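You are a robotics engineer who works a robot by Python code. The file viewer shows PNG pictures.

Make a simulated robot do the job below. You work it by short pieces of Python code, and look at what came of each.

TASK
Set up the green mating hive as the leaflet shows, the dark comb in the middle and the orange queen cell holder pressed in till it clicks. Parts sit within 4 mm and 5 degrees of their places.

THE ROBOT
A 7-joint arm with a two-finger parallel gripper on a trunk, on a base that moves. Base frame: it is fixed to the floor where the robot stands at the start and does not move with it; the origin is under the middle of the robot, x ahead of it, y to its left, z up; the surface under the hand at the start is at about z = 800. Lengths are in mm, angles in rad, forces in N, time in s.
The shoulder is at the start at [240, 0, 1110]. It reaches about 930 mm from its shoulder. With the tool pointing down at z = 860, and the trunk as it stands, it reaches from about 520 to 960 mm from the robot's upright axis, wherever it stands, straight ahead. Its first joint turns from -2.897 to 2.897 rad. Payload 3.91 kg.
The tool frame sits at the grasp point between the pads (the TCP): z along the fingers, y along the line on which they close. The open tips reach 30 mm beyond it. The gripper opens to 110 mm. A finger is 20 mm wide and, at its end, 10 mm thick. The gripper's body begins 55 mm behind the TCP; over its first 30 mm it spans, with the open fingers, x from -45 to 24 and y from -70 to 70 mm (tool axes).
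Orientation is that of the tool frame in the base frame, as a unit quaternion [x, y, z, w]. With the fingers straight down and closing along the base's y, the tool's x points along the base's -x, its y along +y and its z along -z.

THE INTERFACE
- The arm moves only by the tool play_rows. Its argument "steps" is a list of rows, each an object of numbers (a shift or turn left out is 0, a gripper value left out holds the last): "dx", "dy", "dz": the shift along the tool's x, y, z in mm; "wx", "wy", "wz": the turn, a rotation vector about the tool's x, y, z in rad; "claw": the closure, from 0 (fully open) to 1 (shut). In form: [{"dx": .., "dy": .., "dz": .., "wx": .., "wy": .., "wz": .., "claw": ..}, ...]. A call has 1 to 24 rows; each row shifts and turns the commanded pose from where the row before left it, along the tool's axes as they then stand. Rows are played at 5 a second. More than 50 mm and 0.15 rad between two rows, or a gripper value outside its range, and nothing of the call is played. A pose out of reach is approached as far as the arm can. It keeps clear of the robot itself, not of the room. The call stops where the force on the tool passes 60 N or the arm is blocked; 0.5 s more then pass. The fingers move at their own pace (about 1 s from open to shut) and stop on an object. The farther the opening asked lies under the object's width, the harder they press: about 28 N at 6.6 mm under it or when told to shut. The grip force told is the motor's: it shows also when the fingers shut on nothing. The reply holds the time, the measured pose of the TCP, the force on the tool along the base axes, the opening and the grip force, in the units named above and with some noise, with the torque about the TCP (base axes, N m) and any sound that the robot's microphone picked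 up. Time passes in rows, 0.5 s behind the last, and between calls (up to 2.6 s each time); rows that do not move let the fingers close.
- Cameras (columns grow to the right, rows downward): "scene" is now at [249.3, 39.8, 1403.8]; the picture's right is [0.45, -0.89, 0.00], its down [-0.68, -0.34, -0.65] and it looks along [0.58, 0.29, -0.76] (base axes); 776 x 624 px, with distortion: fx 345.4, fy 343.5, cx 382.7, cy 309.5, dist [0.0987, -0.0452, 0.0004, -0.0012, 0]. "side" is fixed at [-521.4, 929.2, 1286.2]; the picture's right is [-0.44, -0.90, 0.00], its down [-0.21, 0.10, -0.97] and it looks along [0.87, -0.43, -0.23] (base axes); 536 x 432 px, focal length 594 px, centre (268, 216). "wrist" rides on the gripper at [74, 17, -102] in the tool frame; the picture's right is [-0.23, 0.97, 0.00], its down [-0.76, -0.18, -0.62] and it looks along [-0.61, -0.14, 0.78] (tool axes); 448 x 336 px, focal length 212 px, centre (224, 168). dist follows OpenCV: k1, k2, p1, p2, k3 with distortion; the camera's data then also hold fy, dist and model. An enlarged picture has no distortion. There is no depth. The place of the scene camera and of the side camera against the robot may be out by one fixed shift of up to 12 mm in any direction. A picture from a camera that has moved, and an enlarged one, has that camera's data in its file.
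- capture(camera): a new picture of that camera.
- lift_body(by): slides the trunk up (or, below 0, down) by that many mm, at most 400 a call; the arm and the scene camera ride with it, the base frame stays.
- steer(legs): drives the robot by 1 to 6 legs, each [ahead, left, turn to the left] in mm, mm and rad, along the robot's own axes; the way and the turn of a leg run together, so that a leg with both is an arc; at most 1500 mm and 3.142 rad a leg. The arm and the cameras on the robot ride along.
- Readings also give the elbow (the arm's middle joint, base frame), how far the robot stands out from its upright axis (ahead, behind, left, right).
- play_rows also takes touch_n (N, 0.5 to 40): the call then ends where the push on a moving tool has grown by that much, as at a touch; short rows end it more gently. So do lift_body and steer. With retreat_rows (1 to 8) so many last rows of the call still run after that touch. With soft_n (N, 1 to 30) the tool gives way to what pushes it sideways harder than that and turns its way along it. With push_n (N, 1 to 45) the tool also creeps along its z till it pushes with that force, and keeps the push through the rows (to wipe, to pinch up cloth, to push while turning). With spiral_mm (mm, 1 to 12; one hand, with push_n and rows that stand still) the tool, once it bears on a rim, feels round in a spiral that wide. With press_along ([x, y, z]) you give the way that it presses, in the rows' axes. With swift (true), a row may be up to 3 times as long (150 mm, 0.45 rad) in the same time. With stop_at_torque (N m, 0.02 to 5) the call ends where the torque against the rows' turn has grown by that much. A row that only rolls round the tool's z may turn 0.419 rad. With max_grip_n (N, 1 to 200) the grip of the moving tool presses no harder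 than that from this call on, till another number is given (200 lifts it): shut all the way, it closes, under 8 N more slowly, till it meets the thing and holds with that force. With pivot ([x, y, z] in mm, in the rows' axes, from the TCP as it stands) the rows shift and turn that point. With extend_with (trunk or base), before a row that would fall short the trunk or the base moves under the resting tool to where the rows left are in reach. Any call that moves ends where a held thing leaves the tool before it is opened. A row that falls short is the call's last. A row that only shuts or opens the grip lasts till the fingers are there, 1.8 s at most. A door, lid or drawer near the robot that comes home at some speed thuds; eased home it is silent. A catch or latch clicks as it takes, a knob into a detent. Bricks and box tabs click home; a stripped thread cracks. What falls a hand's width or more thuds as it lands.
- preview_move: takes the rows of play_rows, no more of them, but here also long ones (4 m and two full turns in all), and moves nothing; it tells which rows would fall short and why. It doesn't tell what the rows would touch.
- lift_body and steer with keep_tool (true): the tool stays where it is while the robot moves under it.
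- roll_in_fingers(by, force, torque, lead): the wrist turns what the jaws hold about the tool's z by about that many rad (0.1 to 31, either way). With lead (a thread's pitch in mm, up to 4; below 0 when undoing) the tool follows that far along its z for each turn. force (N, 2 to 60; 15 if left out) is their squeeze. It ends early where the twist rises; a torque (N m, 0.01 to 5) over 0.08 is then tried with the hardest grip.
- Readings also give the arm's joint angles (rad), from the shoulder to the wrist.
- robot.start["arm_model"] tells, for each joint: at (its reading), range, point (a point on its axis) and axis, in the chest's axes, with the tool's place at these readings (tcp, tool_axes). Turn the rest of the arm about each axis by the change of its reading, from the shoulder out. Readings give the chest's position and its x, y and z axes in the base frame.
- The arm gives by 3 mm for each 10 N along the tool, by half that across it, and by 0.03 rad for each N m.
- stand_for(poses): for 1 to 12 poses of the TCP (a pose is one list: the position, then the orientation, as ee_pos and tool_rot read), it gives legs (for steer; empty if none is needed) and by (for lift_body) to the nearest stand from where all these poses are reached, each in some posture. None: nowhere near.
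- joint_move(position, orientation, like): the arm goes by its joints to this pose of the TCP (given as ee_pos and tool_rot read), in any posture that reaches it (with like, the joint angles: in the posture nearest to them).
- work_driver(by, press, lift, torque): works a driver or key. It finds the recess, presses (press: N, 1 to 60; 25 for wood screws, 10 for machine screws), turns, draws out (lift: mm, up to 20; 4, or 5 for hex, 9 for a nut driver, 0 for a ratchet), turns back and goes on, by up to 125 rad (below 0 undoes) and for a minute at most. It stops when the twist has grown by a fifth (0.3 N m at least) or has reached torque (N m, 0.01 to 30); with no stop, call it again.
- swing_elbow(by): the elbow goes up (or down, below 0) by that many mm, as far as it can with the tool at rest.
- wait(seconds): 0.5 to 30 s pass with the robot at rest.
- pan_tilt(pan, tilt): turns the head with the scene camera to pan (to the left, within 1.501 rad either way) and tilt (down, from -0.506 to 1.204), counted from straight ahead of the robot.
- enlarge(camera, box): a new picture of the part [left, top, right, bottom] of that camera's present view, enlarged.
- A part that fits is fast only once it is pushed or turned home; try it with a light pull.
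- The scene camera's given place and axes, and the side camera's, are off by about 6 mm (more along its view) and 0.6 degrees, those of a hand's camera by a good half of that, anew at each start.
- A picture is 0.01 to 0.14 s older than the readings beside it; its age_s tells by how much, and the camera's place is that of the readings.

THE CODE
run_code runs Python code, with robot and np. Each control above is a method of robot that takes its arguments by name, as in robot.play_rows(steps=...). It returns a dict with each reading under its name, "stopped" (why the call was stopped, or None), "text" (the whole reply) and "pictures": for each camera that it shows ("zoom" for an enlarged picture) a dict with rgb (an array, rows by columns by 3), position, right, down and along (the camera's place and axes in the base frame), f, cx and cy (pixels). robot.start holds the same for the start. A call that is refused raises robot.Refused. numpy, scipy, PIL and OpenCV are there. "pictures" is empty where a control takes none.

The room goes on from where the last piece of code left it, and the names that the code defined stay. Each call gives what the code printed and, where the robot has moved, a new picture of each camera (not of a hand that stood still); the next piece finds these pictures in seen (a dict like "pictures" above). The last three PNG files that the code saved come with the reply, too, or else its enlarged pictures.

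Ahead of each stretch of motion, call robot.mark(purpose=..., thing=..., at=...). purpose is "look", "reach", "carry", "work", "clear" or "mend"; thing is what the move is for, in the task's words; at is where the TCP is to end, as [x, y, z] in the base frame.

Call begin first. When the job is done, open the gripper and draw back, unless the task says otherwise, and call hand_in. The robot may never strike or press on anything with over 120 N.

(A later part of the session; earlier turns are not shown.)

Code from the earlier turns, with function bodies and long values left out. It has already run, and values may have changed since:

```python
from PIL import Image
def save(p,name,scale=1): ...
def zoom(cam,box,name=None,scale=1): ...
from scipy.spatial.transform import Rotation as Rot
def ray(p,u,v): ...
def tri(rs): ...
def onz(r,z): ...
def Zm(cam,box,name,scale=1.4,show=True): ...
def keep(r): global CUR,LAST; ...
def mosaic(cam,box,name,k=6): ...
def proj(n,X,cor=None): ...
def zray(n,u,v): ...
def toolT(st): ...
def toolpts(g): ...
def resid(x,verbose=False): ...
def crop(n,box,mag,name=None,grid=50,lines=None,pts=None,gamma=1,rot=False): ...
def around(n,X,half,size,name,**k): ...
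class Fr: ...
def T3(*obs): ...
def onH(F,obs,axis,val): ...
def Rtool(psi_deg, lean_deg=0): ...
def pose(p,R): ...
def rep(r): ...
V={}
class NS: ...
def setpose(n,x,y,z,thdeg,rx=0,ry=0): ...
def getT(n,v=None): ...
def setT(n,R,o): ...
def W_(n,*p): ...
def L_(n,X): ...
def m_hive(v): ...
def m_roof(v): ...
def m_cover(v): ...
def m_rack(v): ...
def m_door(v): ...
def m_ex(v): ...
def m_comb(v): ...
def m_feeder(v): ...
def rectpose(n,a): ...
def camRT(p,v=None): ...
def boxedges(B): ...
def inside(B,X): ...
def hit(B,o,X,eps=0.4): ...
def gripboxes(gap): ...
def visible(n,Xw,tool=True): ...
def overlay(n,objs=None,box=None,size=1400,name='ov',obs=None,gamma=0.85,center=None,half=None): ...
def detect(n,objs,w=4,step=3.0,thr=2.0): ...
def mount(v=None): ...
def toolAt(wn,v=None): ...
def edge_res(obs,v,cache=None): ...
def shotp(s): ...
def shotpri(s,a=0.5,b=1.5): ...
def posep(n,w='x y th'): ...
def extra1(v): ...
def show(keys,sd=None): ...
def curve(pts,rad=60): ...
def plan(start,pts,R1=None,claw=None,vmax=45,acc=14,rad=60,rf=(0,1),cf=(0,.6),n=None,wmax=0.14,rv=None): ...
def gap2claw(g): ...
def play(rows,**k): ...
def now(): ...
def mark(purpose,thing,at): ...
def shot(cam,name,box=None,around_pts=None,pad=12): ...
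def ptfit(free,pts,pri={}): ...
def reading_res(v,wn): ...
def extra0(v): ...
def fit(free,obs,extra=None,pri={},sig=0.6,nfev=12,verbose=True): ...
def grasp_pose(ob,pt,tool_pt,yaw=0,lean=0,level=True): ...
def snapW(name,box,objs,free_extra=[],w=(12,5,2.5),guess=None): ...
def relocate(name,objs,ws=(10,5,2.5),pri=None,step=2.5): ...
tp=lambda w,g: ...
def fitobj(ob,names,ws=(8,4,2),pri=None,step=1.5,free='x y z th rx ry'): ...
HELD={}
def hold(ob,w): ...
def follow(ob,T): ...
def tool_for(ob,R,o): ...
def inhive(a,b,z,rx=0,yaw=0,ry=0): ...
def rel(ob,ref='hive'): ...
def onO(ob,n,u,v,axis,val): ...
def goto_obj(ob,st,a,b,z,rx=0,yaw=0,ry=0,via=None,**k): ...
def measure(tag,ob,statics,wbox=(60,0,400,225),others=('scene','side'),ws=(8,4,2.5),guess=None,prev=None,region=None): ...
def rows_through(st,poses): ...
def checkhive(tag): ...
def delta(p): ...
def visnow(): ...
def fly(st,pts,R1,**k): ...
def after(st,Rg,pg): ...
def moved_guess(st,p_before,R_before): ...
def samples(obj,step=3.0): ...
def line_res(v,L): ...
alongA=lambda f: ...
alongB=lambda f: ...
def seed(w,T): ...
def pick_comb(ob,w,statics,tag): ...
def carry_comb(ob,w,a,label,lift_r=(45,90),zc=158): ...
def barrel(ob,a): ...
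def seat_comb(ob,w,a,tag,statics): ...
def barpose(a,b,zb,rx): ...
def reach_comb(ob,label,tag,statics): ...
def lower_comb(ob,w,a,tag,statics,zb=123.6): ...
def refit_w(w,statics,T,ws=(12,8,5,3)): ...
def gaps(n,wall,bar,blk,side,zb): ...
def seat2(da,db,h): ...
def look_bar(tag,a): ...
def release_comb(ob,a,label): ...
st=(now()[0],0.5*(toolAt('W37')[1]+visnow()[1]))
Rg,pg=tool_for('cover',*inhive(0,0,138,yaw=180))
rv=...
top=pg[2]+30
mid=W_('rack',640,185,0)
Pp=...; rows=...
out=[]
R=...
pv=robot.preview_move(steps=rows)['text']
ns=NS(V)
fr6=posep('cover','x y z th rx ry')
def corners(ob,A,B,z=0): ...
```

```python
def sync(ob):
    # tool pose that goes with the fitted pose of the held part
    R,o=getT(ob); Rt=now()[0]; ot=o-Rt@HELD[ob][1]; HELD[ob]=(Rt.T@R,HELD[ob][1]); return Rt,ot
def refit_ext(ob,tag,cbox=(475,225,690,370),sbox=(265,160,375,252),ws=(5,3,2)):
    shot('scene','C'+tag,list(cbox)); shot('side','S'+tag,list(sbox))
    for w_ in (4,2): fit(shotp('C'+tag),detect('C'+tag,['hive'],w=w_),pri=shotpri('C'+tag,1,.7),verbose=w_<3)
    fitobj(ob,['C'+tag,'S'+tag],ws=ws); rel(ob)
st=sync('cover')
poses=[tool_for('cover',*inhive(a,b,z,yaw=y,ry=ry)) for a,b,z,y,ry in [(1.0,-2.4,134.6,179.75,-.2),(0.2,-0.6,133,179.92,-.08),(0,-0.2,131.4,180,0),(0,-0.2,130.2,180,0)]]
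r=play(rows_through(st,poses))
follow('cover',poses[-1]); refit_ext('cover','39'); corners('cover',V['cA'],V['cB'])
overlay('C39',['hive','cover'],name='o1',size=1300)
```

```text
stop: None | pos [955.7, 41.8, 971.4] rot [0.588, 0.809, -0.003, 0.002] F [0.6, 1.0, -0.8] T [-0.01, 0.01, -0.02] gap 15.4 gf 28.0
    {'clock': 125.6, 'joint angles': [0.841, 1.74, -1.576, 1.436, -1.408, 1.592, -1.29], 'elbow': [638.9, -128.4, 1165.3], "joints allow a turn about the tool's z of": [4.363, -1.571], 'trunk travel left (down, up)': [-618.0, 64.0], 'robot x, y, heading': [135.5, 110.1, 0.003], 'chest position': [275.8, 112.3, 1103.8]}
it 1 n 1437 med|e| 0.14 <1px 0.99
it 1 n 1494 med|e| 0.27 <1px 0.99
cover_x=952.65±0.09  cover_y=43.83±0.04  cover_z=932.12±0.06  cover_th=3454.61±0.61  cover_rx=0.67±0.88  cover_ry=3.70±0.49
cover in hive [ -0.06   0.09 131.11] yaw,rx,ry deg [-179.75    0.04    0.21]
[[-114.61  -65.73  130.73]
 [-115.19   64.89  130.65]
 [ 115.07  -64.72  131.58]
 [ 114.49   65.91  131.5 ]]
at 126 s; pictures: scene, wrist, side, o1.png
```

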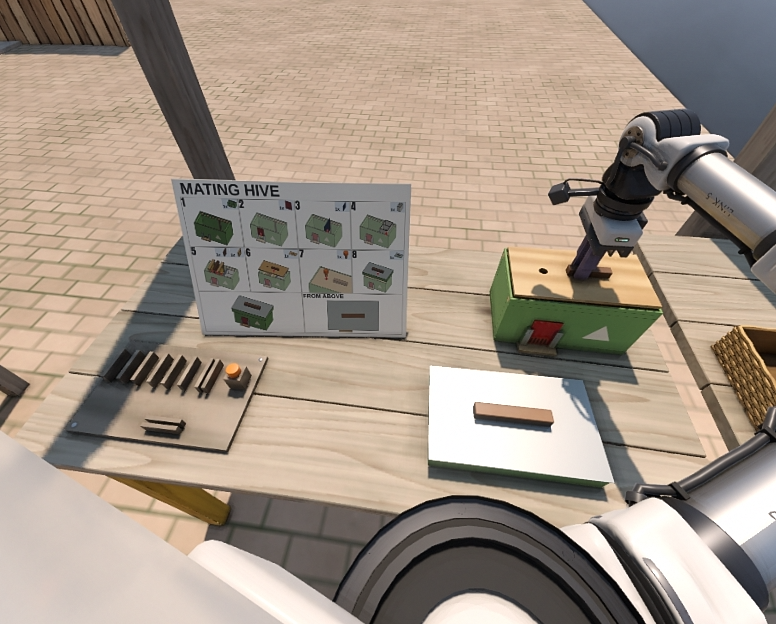

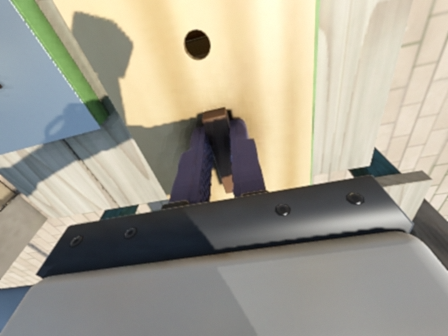

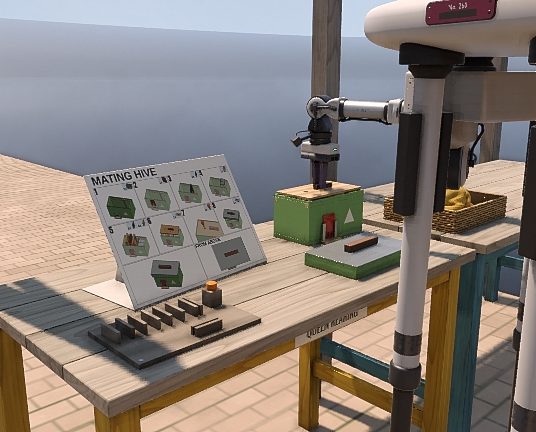

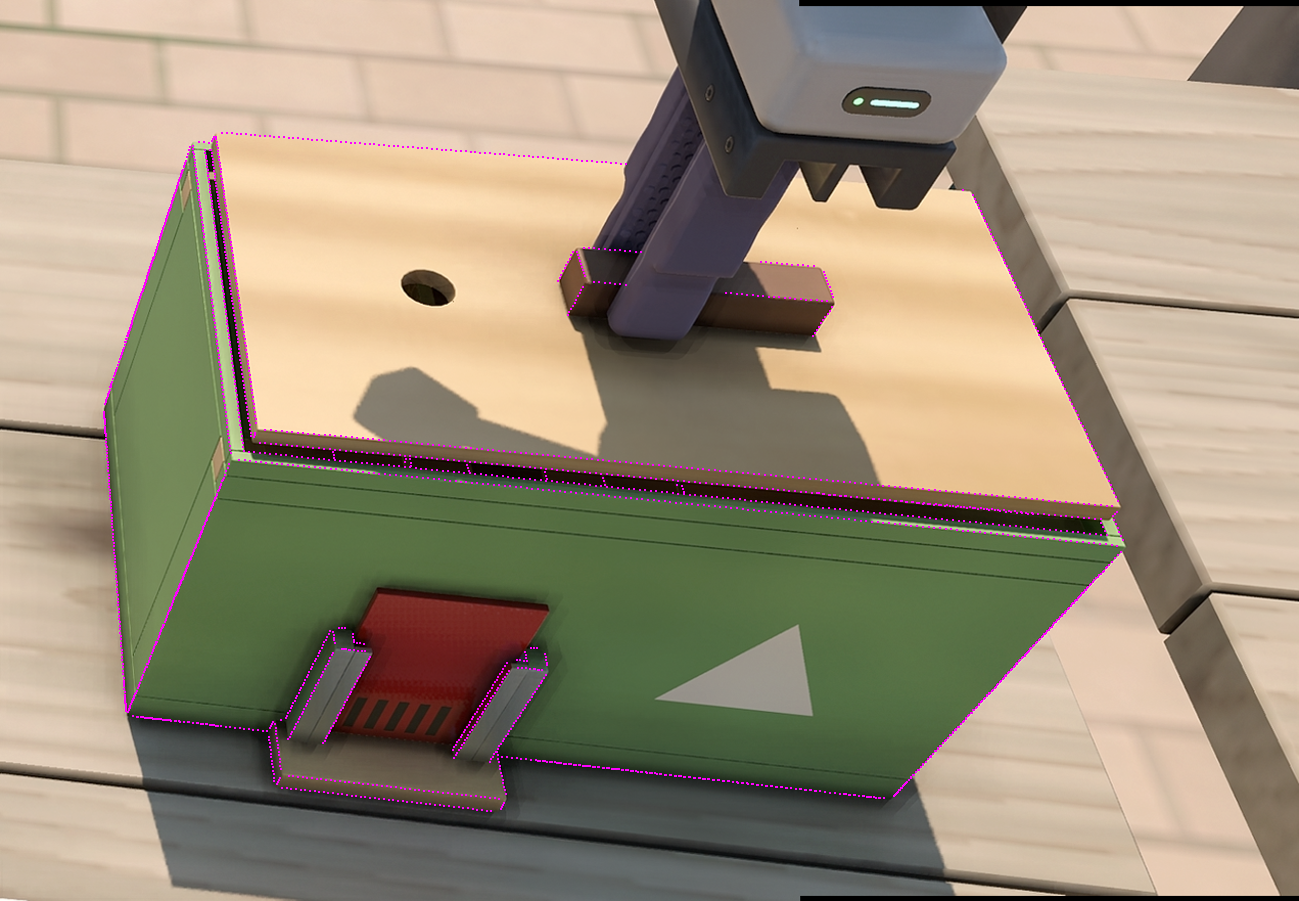

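```python
st=sync('cover')
poses=[tool_for('cover',*inhive(-0.05,b,z,yaw=y,ry=.1)) for b,z,y in [(0,130,180.15),(-.1,128.2,180.1),(-.1,126,180.1),(-.1,123.6,180.1),(-.1,121.6,180.1),(-.1,119.9,180.1)]]
p_before=now()[1]
r=play(rows_through(st,poses),touch_n=4); print('moved',(now()[1]-p_before)@getT('hive')[0])
follow('cover',(poses[-1][0],st[1]+now()[1]-p_before)); refit_ext('cover','40'); corners('cover',V['cA'],V['cB'])
around('C40',W_('hive',0,0,120),(480,260),1400,'o1'); around('S40',W_('hive',0,0,120),(290,110),1400,'o2')
```

```text
stop: None | pos [956.2, 41.3, 960.4] rot [0.588, 0.809, -0.003, 0.002] F [0.4, -1.1, 2.5] T [0.01, -0.05, 0.0] gap 15.4 gf 28.2
    {'clock': 127.1, 'joint angles': [0.84, 1.726, -1.587, 1.436, -1.419, 1.578, -1.288], 'elbow': [637.6, -129.3, 1160.0], "joints allow a turn about the tool's z of": [4.363, -1.571], 'trunk travel left (down, up)': [-618.0, 64.0], 'robot x, y, heading': [135.4, 110.1, 0.003], 'chest position': [275.5, 112.2, 1103.9]}
moved [  0.63   0.32 -11.  ]
it 1 n 1626 med|e| 0.12 <1px 0.99
it 0 n 782 med|e| 0.25 <1px 0.99
cover_x=953.44±0.14  cover_y=43.86±0.05  cover_z=921.81±0.10  cover_th=3452.54±1.23  cover_rx=0.02±1.27  cover_ry=0.75±0.79
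cover in hive [  0.14   0.84 120.81] yaw,rx,ry deg [-179.87    0.      0.04]
[[-114.55  -64.74  120.72]
 [-114.86   65.89  120.72]
 [ 115.14  -64.2   120.89]
 [ 114.83   66.43  120.89]]
at 127 s; pictures: scene, wrist, side, o1.png, o2.png
```

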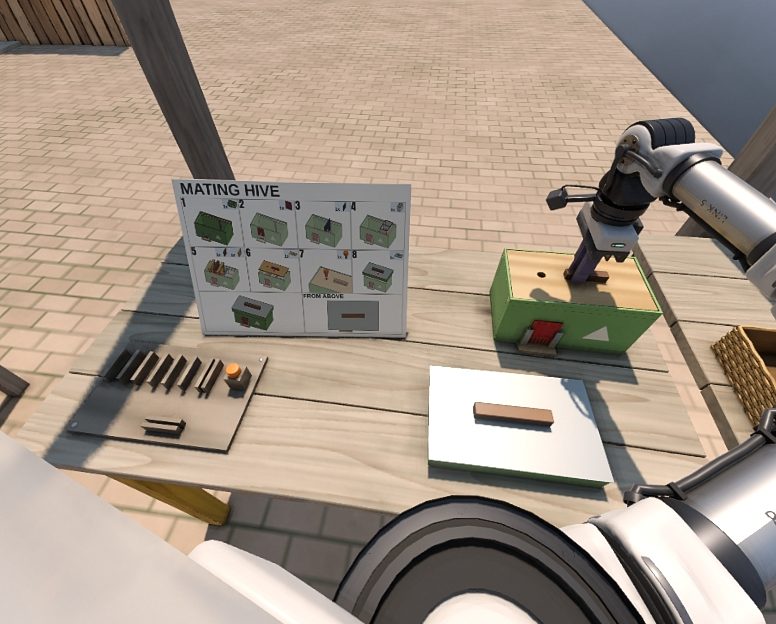

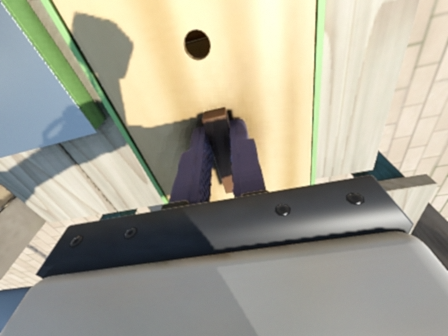

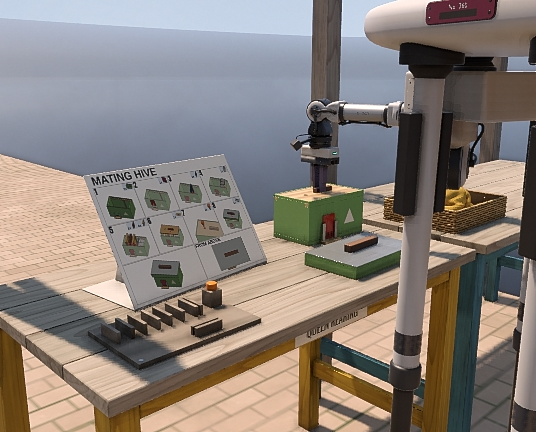

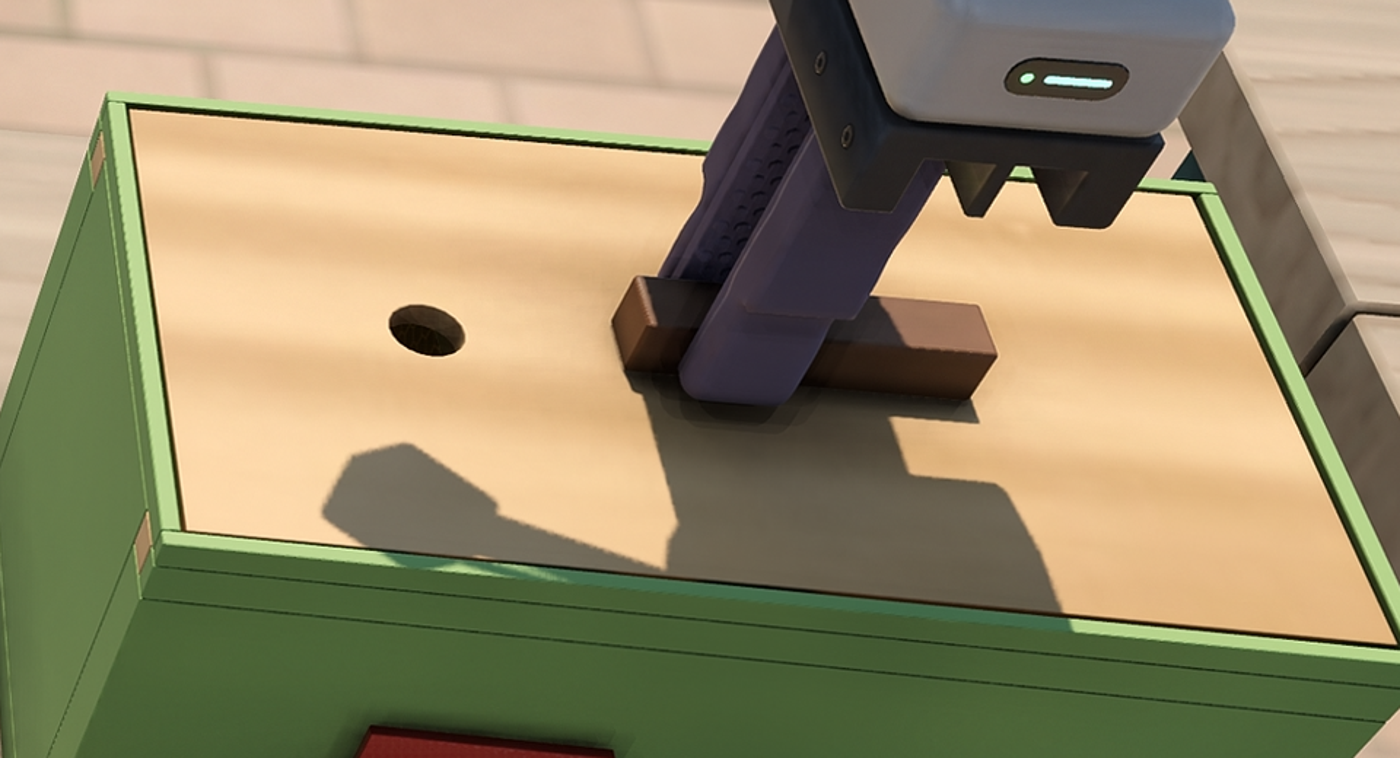

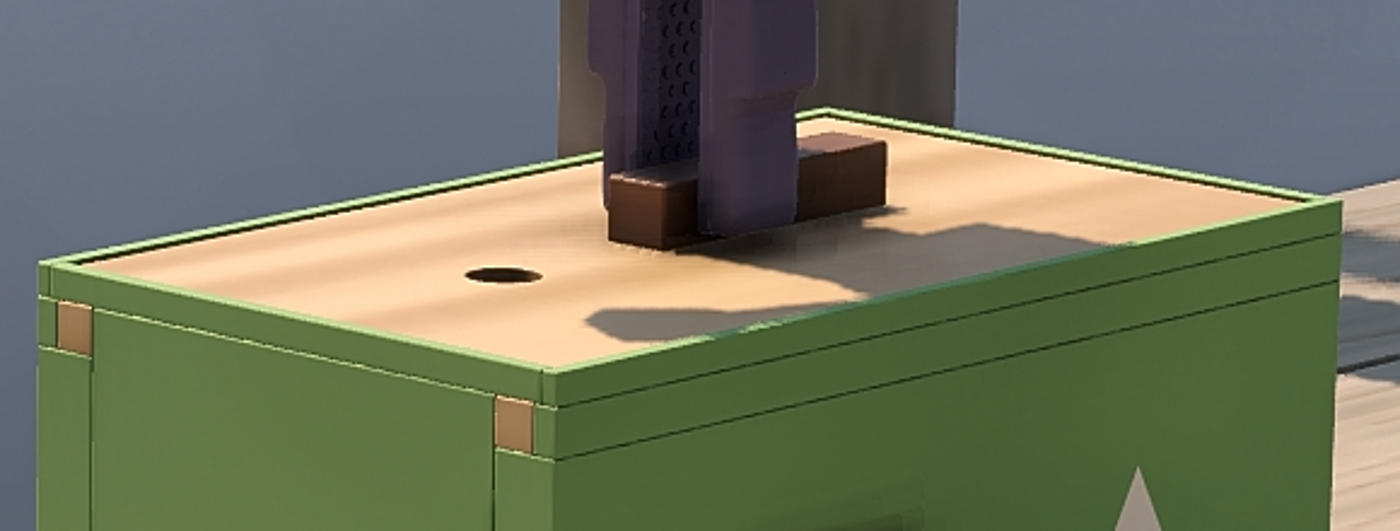

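```python
HELD.pop('cover')
st=visnow(); mark('clear','inner cover',st[1]+[0,0,42])
rows,Pp=plan(st,[st[1]+[0,0,42]],vmax=25,acc=12)
r=play([{'claw':gap2claw(38)}]+rows)
Oc=W_('rack',V['oa'],V['ob'],50)
around('S31',Oc,(60,55),900,'o1'); around('W31',Oc,(120,110),900,'o2'); around('C1',Oc,(75,70),900,'o3')
```

```text
stop: None | pos [957.0, 41.2, 1000.7] rot [0.588, 0.809, -0.003, 0.002] F [-0.7, -0.5, -0.9] T [0.01, 0.0, 0.0] gap 38.1 gf 0.0
    {'clock': 129.0, 'joint angles': [0.834, 1.777, -1.545, 1.41, -1.375, 1.632, -1.302], 'elbow': [636.4, -127.3, 1176.0], "joints allow a turn about the tool's z of": [4.363, -1.571], 'trunk travel left (down, up)': [-618.0, 64.0], 'robot x, y, heading': [135.5, 110.1, 0.003], 'chest position': [275.7, 112.3, 1103.8]}
at 129 s; pictures: scene, wrist, side, o1.png, o2.png, o3.png
```

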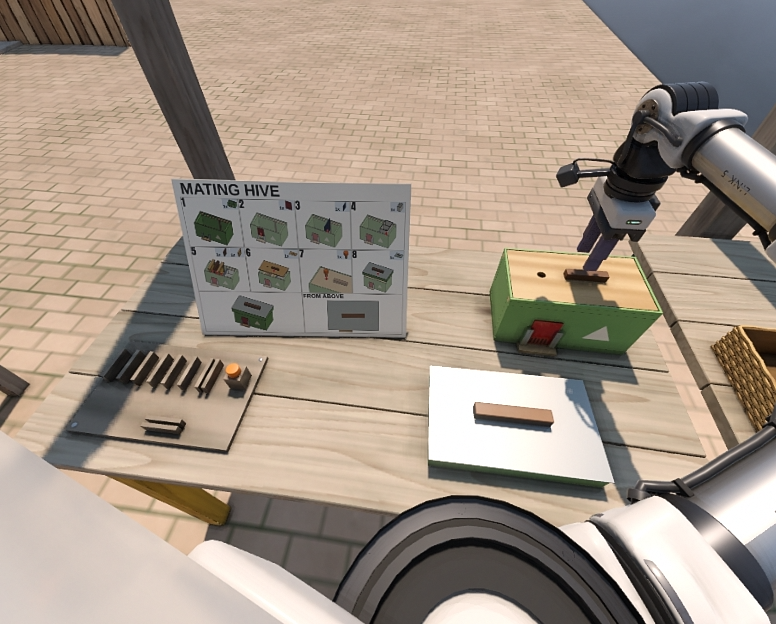

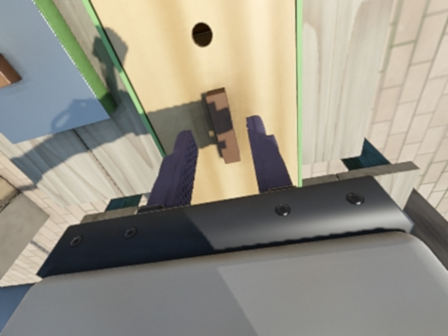

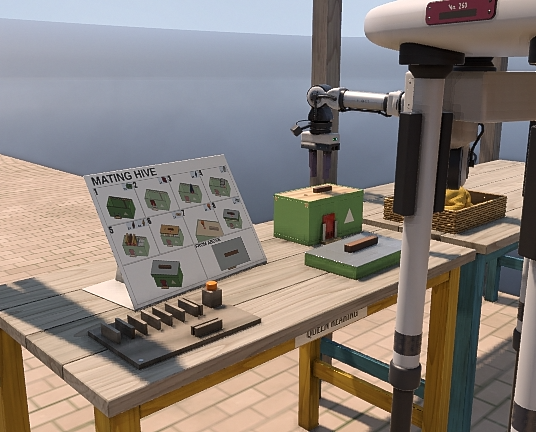

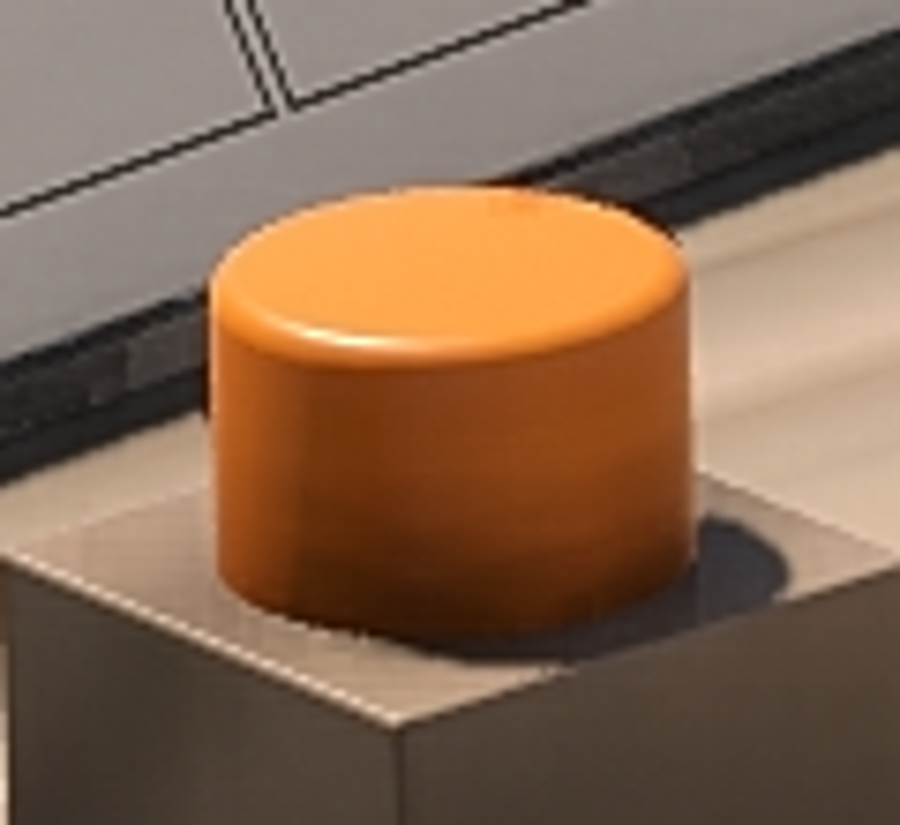

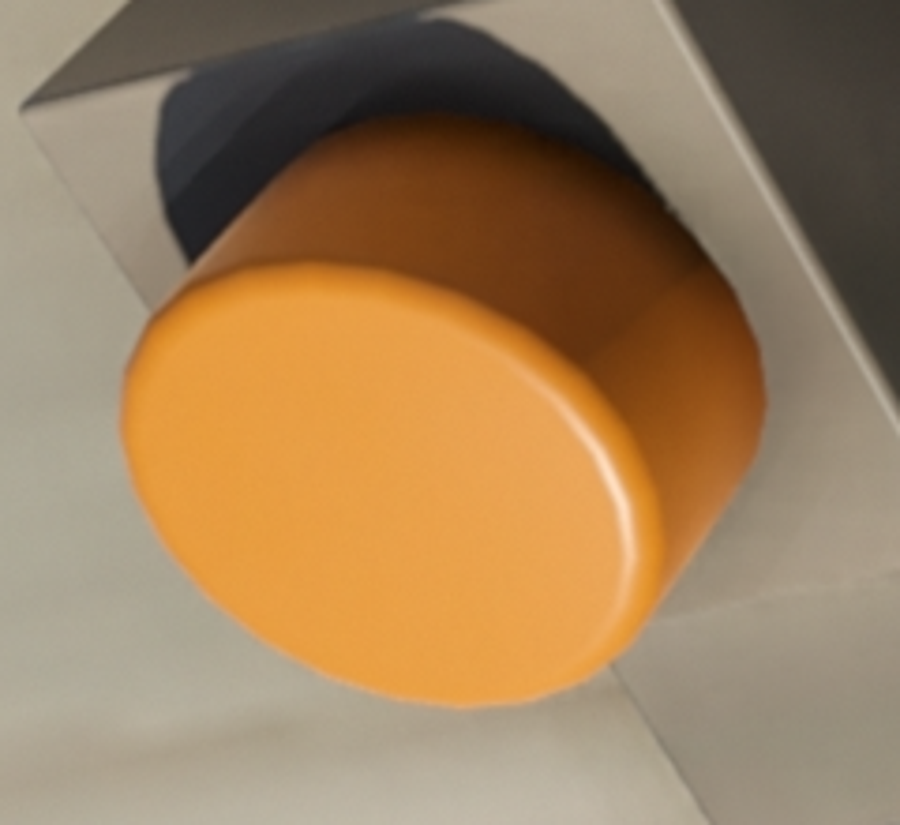

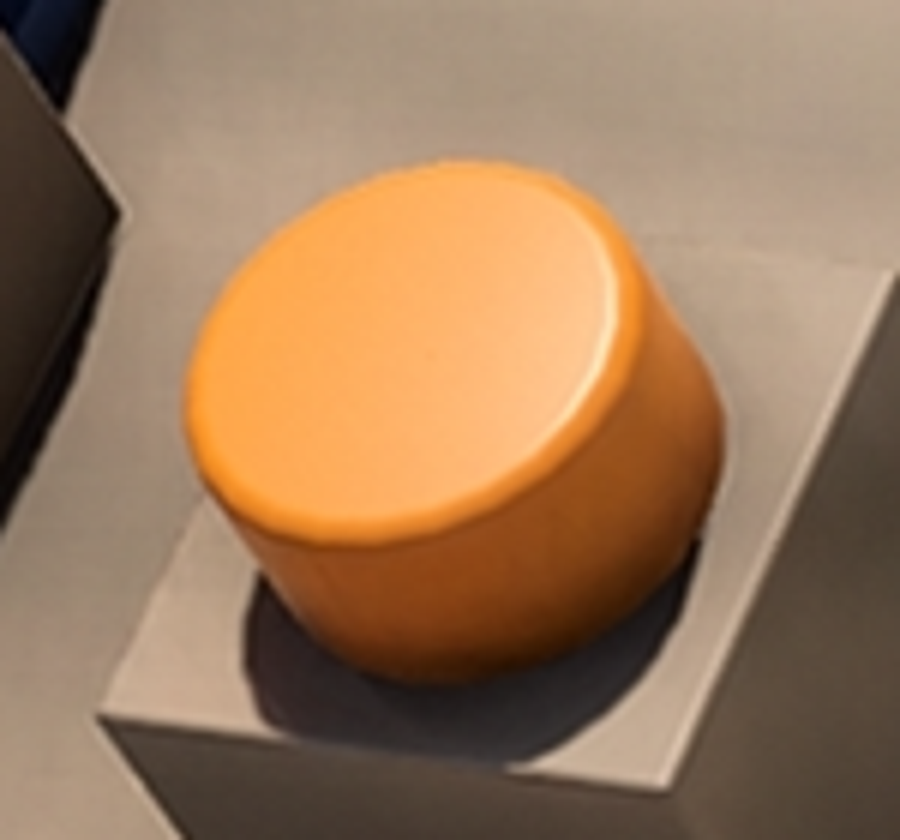

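```python
def circle(ob,n,pts,z):
    hp=np.array([onO(ob,n,u,v,2,z) for u,v in pts]); A_=np.c_[2*hp[:,:2],np.ones(len(hp))]; c_=np.linalg.lstsq(A_,(hp[:,:2]**2).sum(1),rcond=None)[0]
    r_=np.sqrt(c_[2]+c_[0]**2+c_[1]**2); print('centre',c_[:2],'dia',round(2*r_,2),'res',np.abs(np.hypot(*(hp[:,:2]-c_[:2]).T)-r_).max().round(2)); return c_[:2],r_
print(onO('rack','o1',450,262,0,V['oa']),onO('rack','o1',455,555,0,V['oa']))
c1,_=circle('rack','o2',[(121,412),(160,540),(240,625),(460,707),(600,672),(663,545),(600,390),(460,288),(310,261),(160,315)],56.2)
c2,_=circle('rack','o3',[(184,400),(240,270),(460,159),(600,205),(645,310),(570,460),(340,548),(225,500)],56.2)
CAP=np.r_[(c1+c2)/2,V['oT']]
st=visnow()
Rg=Rtool(np.degrees(V['hive_th']/1000)-90); pg=W_('rack',CAP+[0,0,2.2+30]); print(pg)
pre=pg+[0,0,50]
mid=W_('rack',600,200,215)
rows,Pp=fly(st,[st[1]+[-35,5,22],mid,pre+[0,0,75],pre],Rg,rad=[(35,80),(150,150),(150,74)],rf=(0.1,.85),vmax=49,acc=14)
print(len(rows)); print(L_('rack',Pp)); pv=robot.preview_move(steps=rows)['text']; print(pv); assert 'every row' in pv
mark('reach','orange queen cell holder',pg)
r=play(rows); after(st,Rg,pre)
w=measure('41',None,['rack'],wbox=(20,0,448,215),ws=(18,10,5,3),guess=visnow())
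print('tool-pre',(toolAt(w)[1]-pre)@getT('rack')[0])
overlay(w,['rack'],name='o1',size=1400)
```

```text
[244.9  118.62  57.49] [244.9  118.77  43.4 ]
centre [244.99 118.99] dia 21.71 res 0.2
centre [244.86 119.16] dia 21.64 res 0.14
[551.77 533.42 876.42]
18
[[830.28 349.39 204.25]
 [818.31 333.63 212.59]
 [791.8  311.58 218.61]
 [751.89 286.4  219.87]
 [710.78 263.14 218.58]
 [669.05 241.02 217.21]
 [626.09 221.41 215.72]
 [582.14 204.16 214.12]
 [537.39 189.09 212.42]
 [492.01 176.05 210.64]
 [446.14 164.89 208.79]
 [400.1  154.39 206.91]
 [354.13 143.91 203.98]
 [308.81 133.57 195.79]
 [266.81 123.99 176.99]
 [245.64 119.17 151.69]
 [240.84 118.07 132.16]
 [240.64 118.03 125.41]]
every row is in reach
stop: None | pos [552.5, 537.1, 928.0] rot [0.592, 0.806, 0.001, 0.001] F [-0.5, -0.1, 0.0] T [0.02, -0.01, 0.03] gap 38.1 gf 0.1
    {'clock': 133.0, 'joint angles': [-0.204, 1.81, -1.67, 1.957, -1.386, 1.393, 0.257], 'elbow': [711.1, 216.6, 1188.3], "joints allow a turn about the tool's z of": [2.793, -3.142], 'trunk travel left (down, up)': [-625.0, 57.0], 'robot x, y, heading': [135.5, 110.1, 0.003], 'chest position': [276.6, 112.8, 1109.0]}
arrived - target [1.19 2.76 1.88] rot [ 0.43 -2.79 -4.8 ] implied yaw err mrad -4.2
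it 2 n 270 med|e| 0.77 <1px 0.63
W41_p0=0.76±0.24  W41_p1=0.72±0.23  W41_p2=1.02±0.16  W41_p3=2.68±1.19  W41_p4=-4.39±1.02  W41_p5=-2.15±0.48
vision-reading [ 0.94 -2.78  0.25] [ 0.39  4.66 -2.61]
tool-pre [-0.35  1.86  1.84]
at 133 s; pictures: scene, wrist, side, o1.png
```

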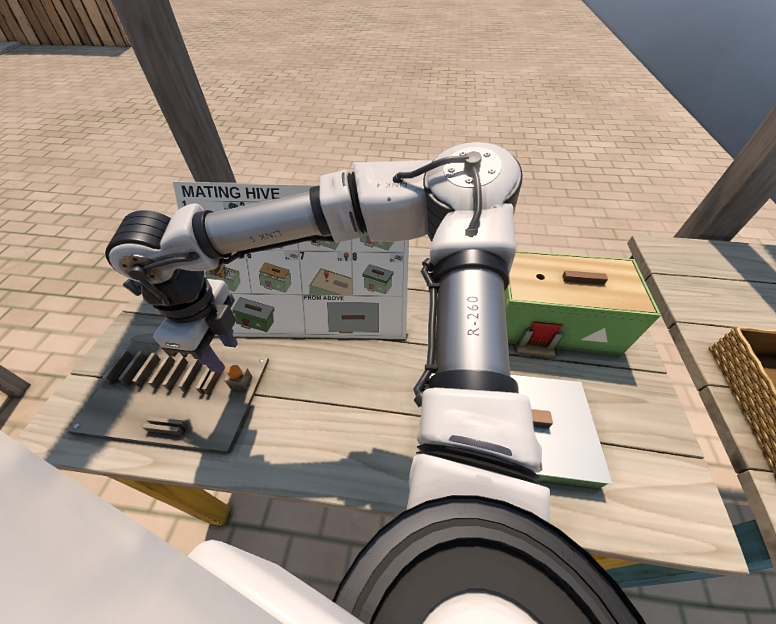

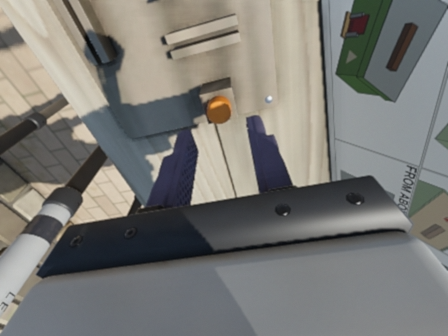

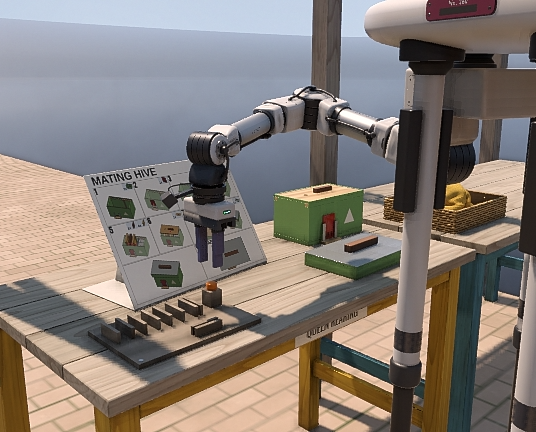

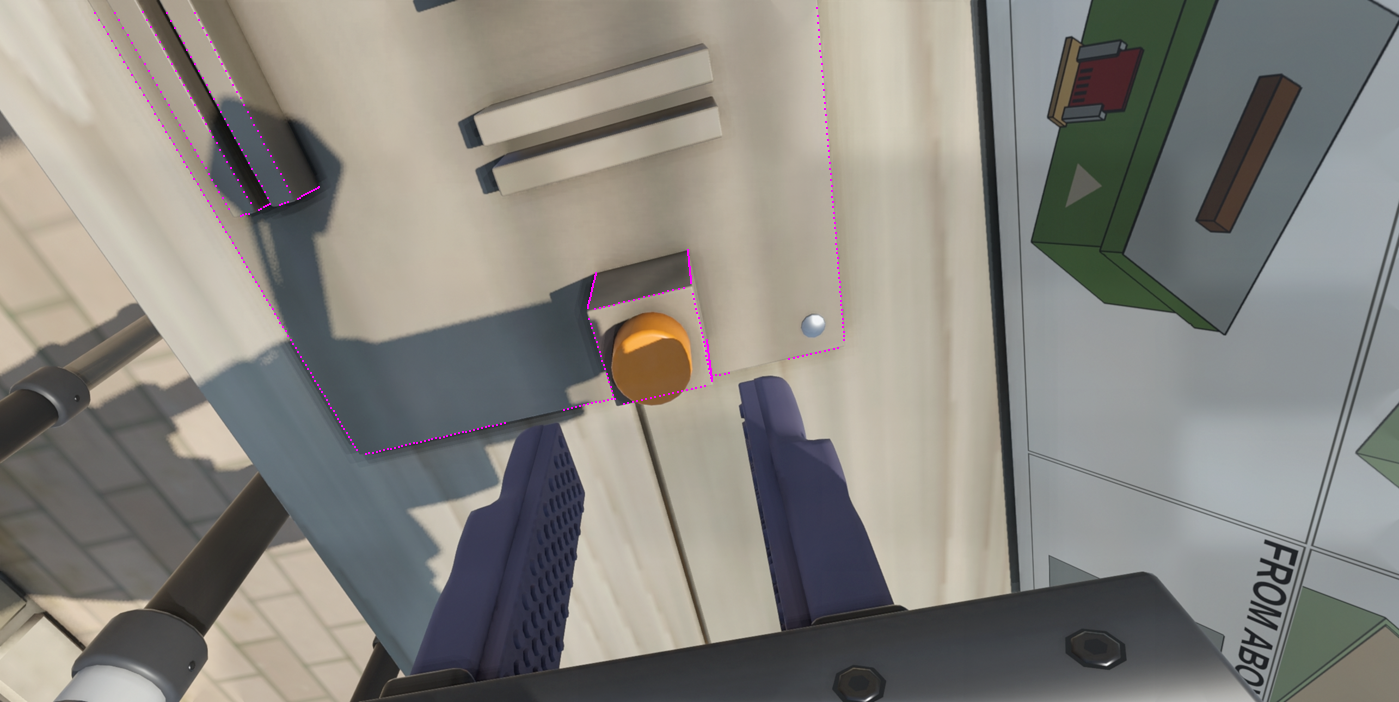

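```python
import inspect
print(Rg, pg, pre, CAP)
print(now())
```

```text
[[-0.3   0.95  0.  ]
 [ 0.95  0.3   0.  ]
 [ 0.    0.   -1.  ]] [551.77 533.42 876.42] [551.77 533.42 926.42] [244.92 119.08  43.21]
(array([[-0.3 ,  0.95,  0.  ],
       [ 0.95,  0.3 ,  0.  ],
       [-0.  ,  0.  , -1.  ]]), array([552.5, 537.1, 928. ]))
at 133 s; pictures: none, as the robot has not moved
```

```python
Xc=W_('rack',CAP)
print(Xc, toolAt('W41'))
around('W41',Xc,50,900,'h1.png')
shot('scene','C41b',around_pts=[Xc+[30,30,0],Xc-[30,30,40],Xc+[0,0,90]],pad=20)
around('C41b',Xc,35,900,'h2.png')
```

```text
[551.77 533.42 844.22] (array([[-0.3 ,  0.95, -0.  ],
       [ 0.95,  0.3 ,  0.  ],
       [ 0.  , -0.  , -1.  ]]), array([553.44, 534.32, 928.25]))
at 133 s; pictures: h1.png.png, h2.png.png
```

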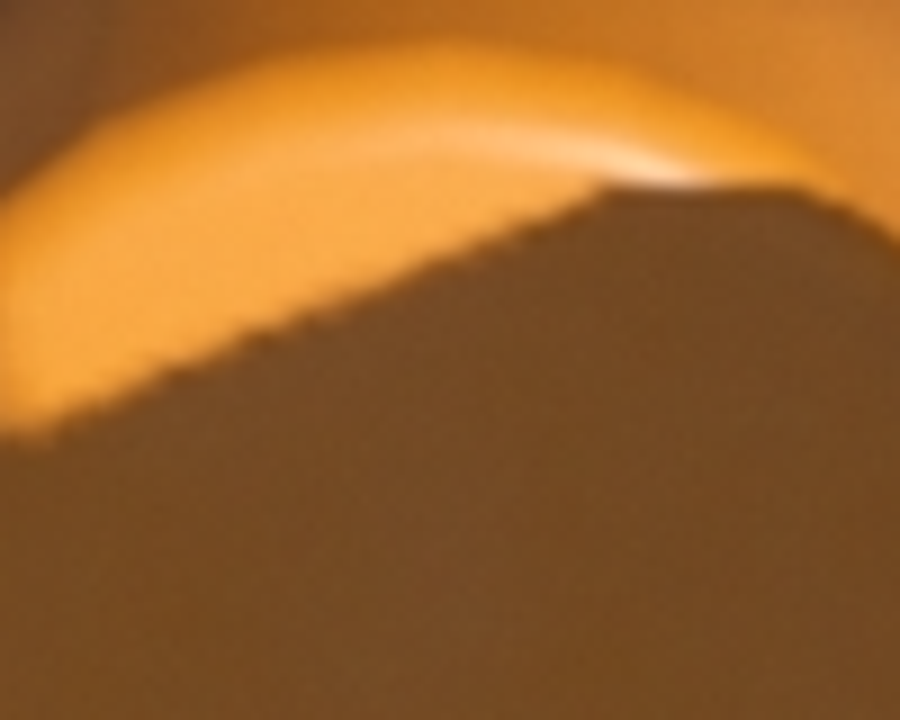

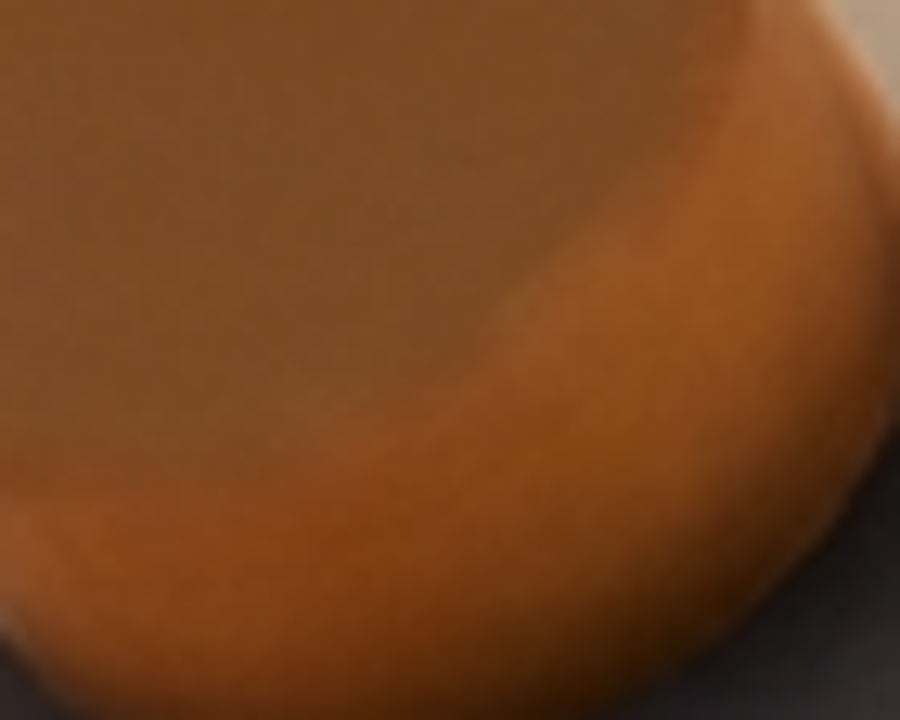

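```python
around('W41',Xc,330,900,'h1',pts=[Xc,Xc+[0,0,14.2]])
around('C41b',Xc+[0,0,20],200,900,'h2',pts=[Xc,Xc+[0,0,14.2]])
Image.fromarray(seen['scene']['rgb']).save('h3.png')
```

```text
at 133 s; pictures: h1.png, h2.png, h3.png
```

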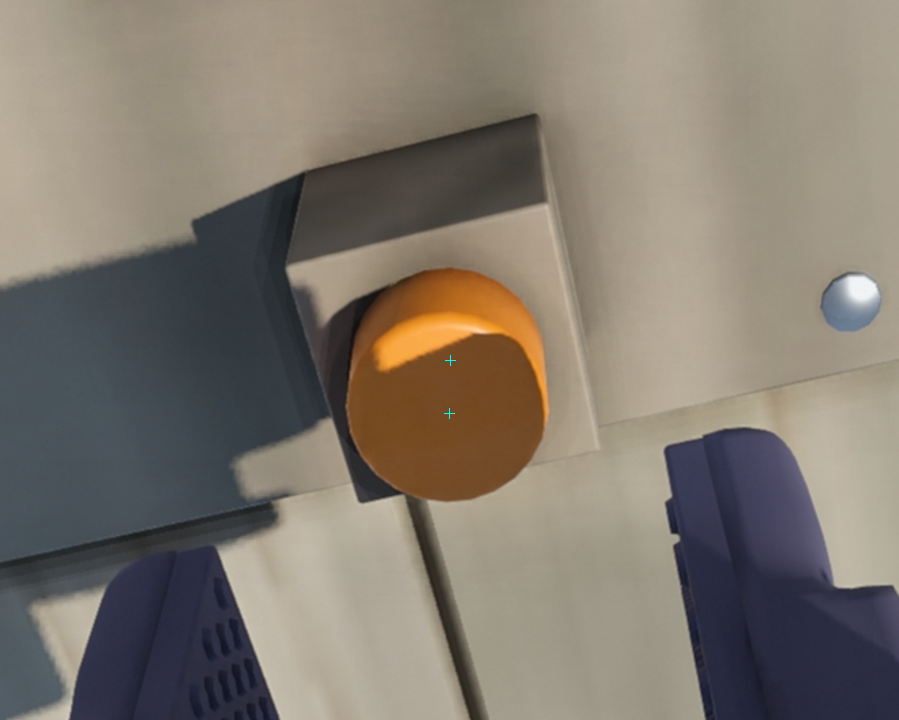

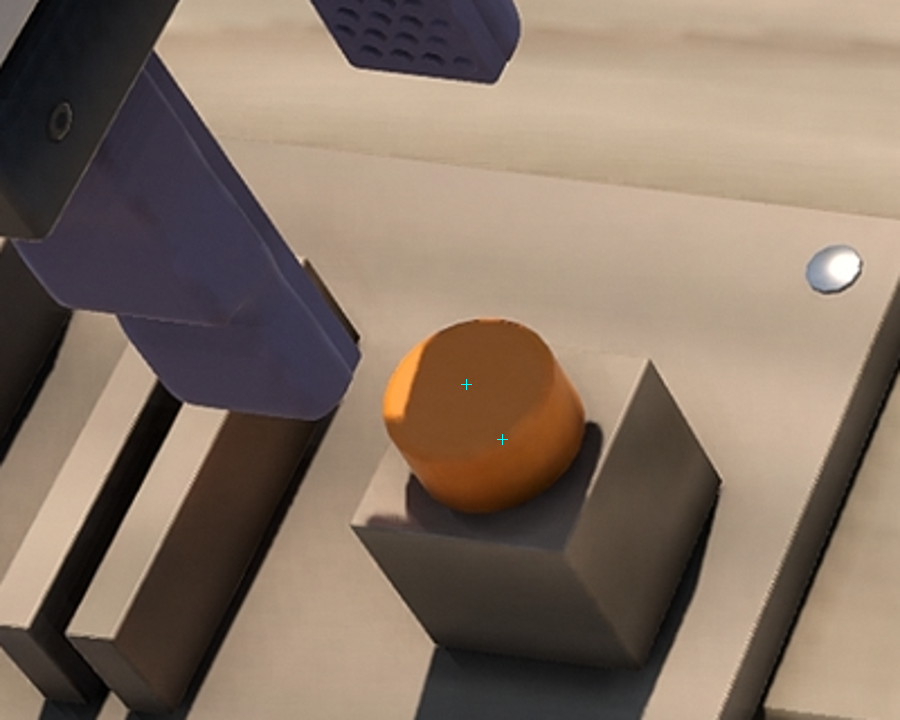

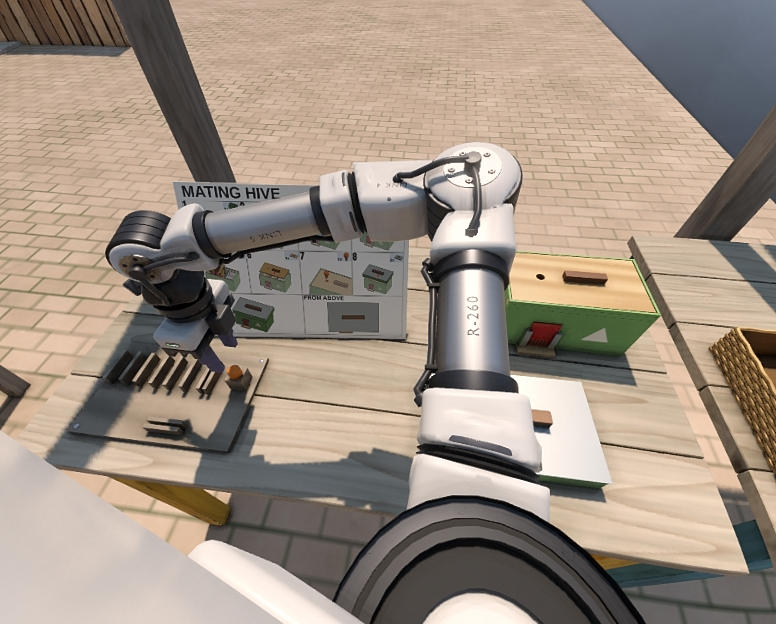

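```python
st=toolAt('W41')
rows,P=plan(st,[pg+[0,0,25],pg],Rg,vmax=18,acc=7,rad=22)
print(len(rows),P.round(1))
mark('reach','orange queen cell holder',pg)
r=play(rows+[{'claw':1.0}])
```

```text
6 [[553.2 534.2 924.9]
 [552.7 533.9 916. ]
 [552.1 533.6 901.6]
 [551.8 533.4 887.6]
 [551.8 533.4 879.2]
 [551.8 533.4 876.4]]
stop: None | pos [549.9, 537.3, 875.9] rot [0.588, 0.809, 0.003, 0.003] F [0.2, 0.4, -0.9] T [0.0, 0.01, -0.02] gap 20.4 gf 28.3
    {'clock': 135.3, 'joint angles': [-0.225, 1.749, -1.766, 1.962, -1.487, 1.326, 0.276], 'elbow': [714.1, 222.0, 1167.1], "joints allow a turn about the tool's z of": [2.793, -3.142], 'trunk travel left (down, up)': [-625.0, 57.0], 'robot x, y, heading': [135.5, 110.1, 0.003], 'chest position': [276.6, 112.8, 1109.0]}
at 135 s; pictures: scene, wrist, side
```

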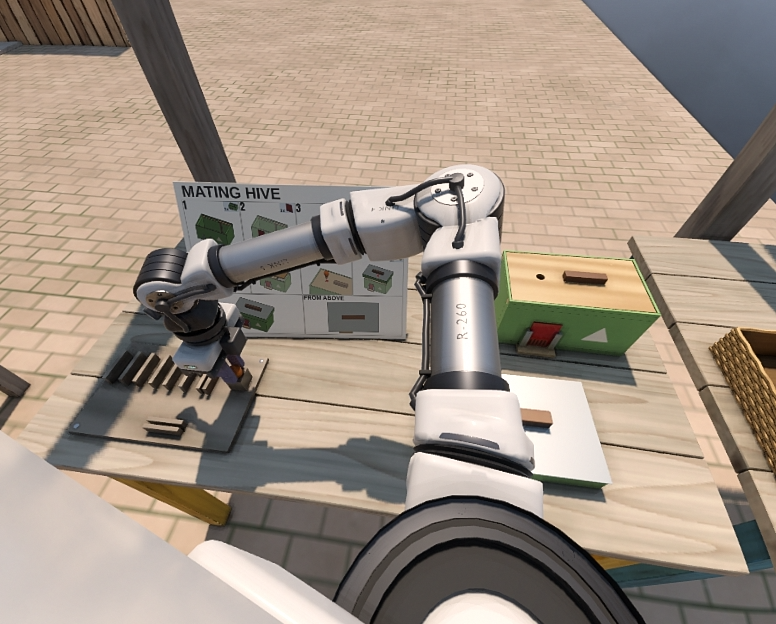

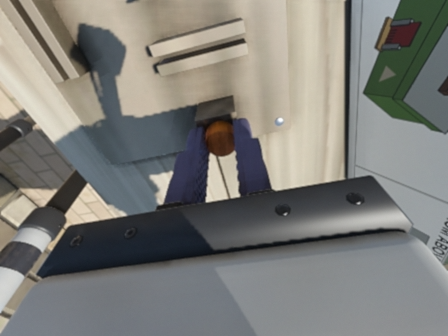

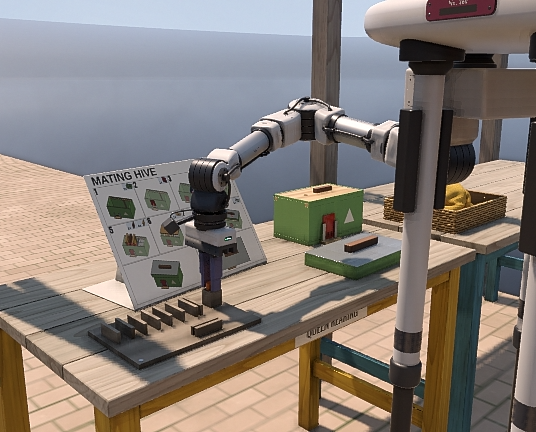

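```python
w=measure('42',None,['rack'],wbox=(60,0,400,225),guess=(Rg,pg))
T42=toolAt(w); print(T42, T42[1]-pg, 'cap bottom in tool', (Xc-T42[1])@T42[0])
print('rot err mrad',Rot.from_matrix(T42[0]@Rg.T).as_rotvec()*1000)
around(w,Xc,300,900,'h1',pts=[Xc,Xc+[0,0,14.2]],gamma=0.7)
shot('scene','C42',around_pts=[Xc+[30,30,0],Xc-[30,30,40],Xc+[0,0,90]],pad=20)
around('C42',Xc+[0,0,10],160,900,'h2',pts=[Xc,Xc+[0,0,14.2]],gamma=0.7)
shot('side','S42',around_pts=[Xc+[30,30,0],Xc-[30,30,40],Xc+[0,0,90]],pad=10)
around('S42',Xc+[0,0,10],120,900,'h3',pts=[Xc,Xc+[0,0,14.2]],gamma=0.7)
```

```text
it 1 n 130 med|e| 0.29 <1px 0.92
W42_p0=0.27±0.17  W42_p1=0.76±0.13  W42_p2=-0.28±0.09  W42_p3=-5.89±0.84  W42_p4=-5.29±0.81  W42_p5=-2.98±0.57
vision-reading [ 2.59 -3.    0.34] [-4.46  4.92 -1.26]
(array([[-0.31,  0.95,  0.  ],
       [ 0.95,  0.31, -0.  ],
       [-0.  ,  0.  , -1.  ]]), array([552.49, 534.3 , 876.24])) [ 0.72  0.87 -0.17] cap bottom in tool [-0.48 -1.02 32.03]
rot err mrad [-3.14 -3.45  3.95]
at 135 s; pictures: h1.png, h2.png, h3.png
```

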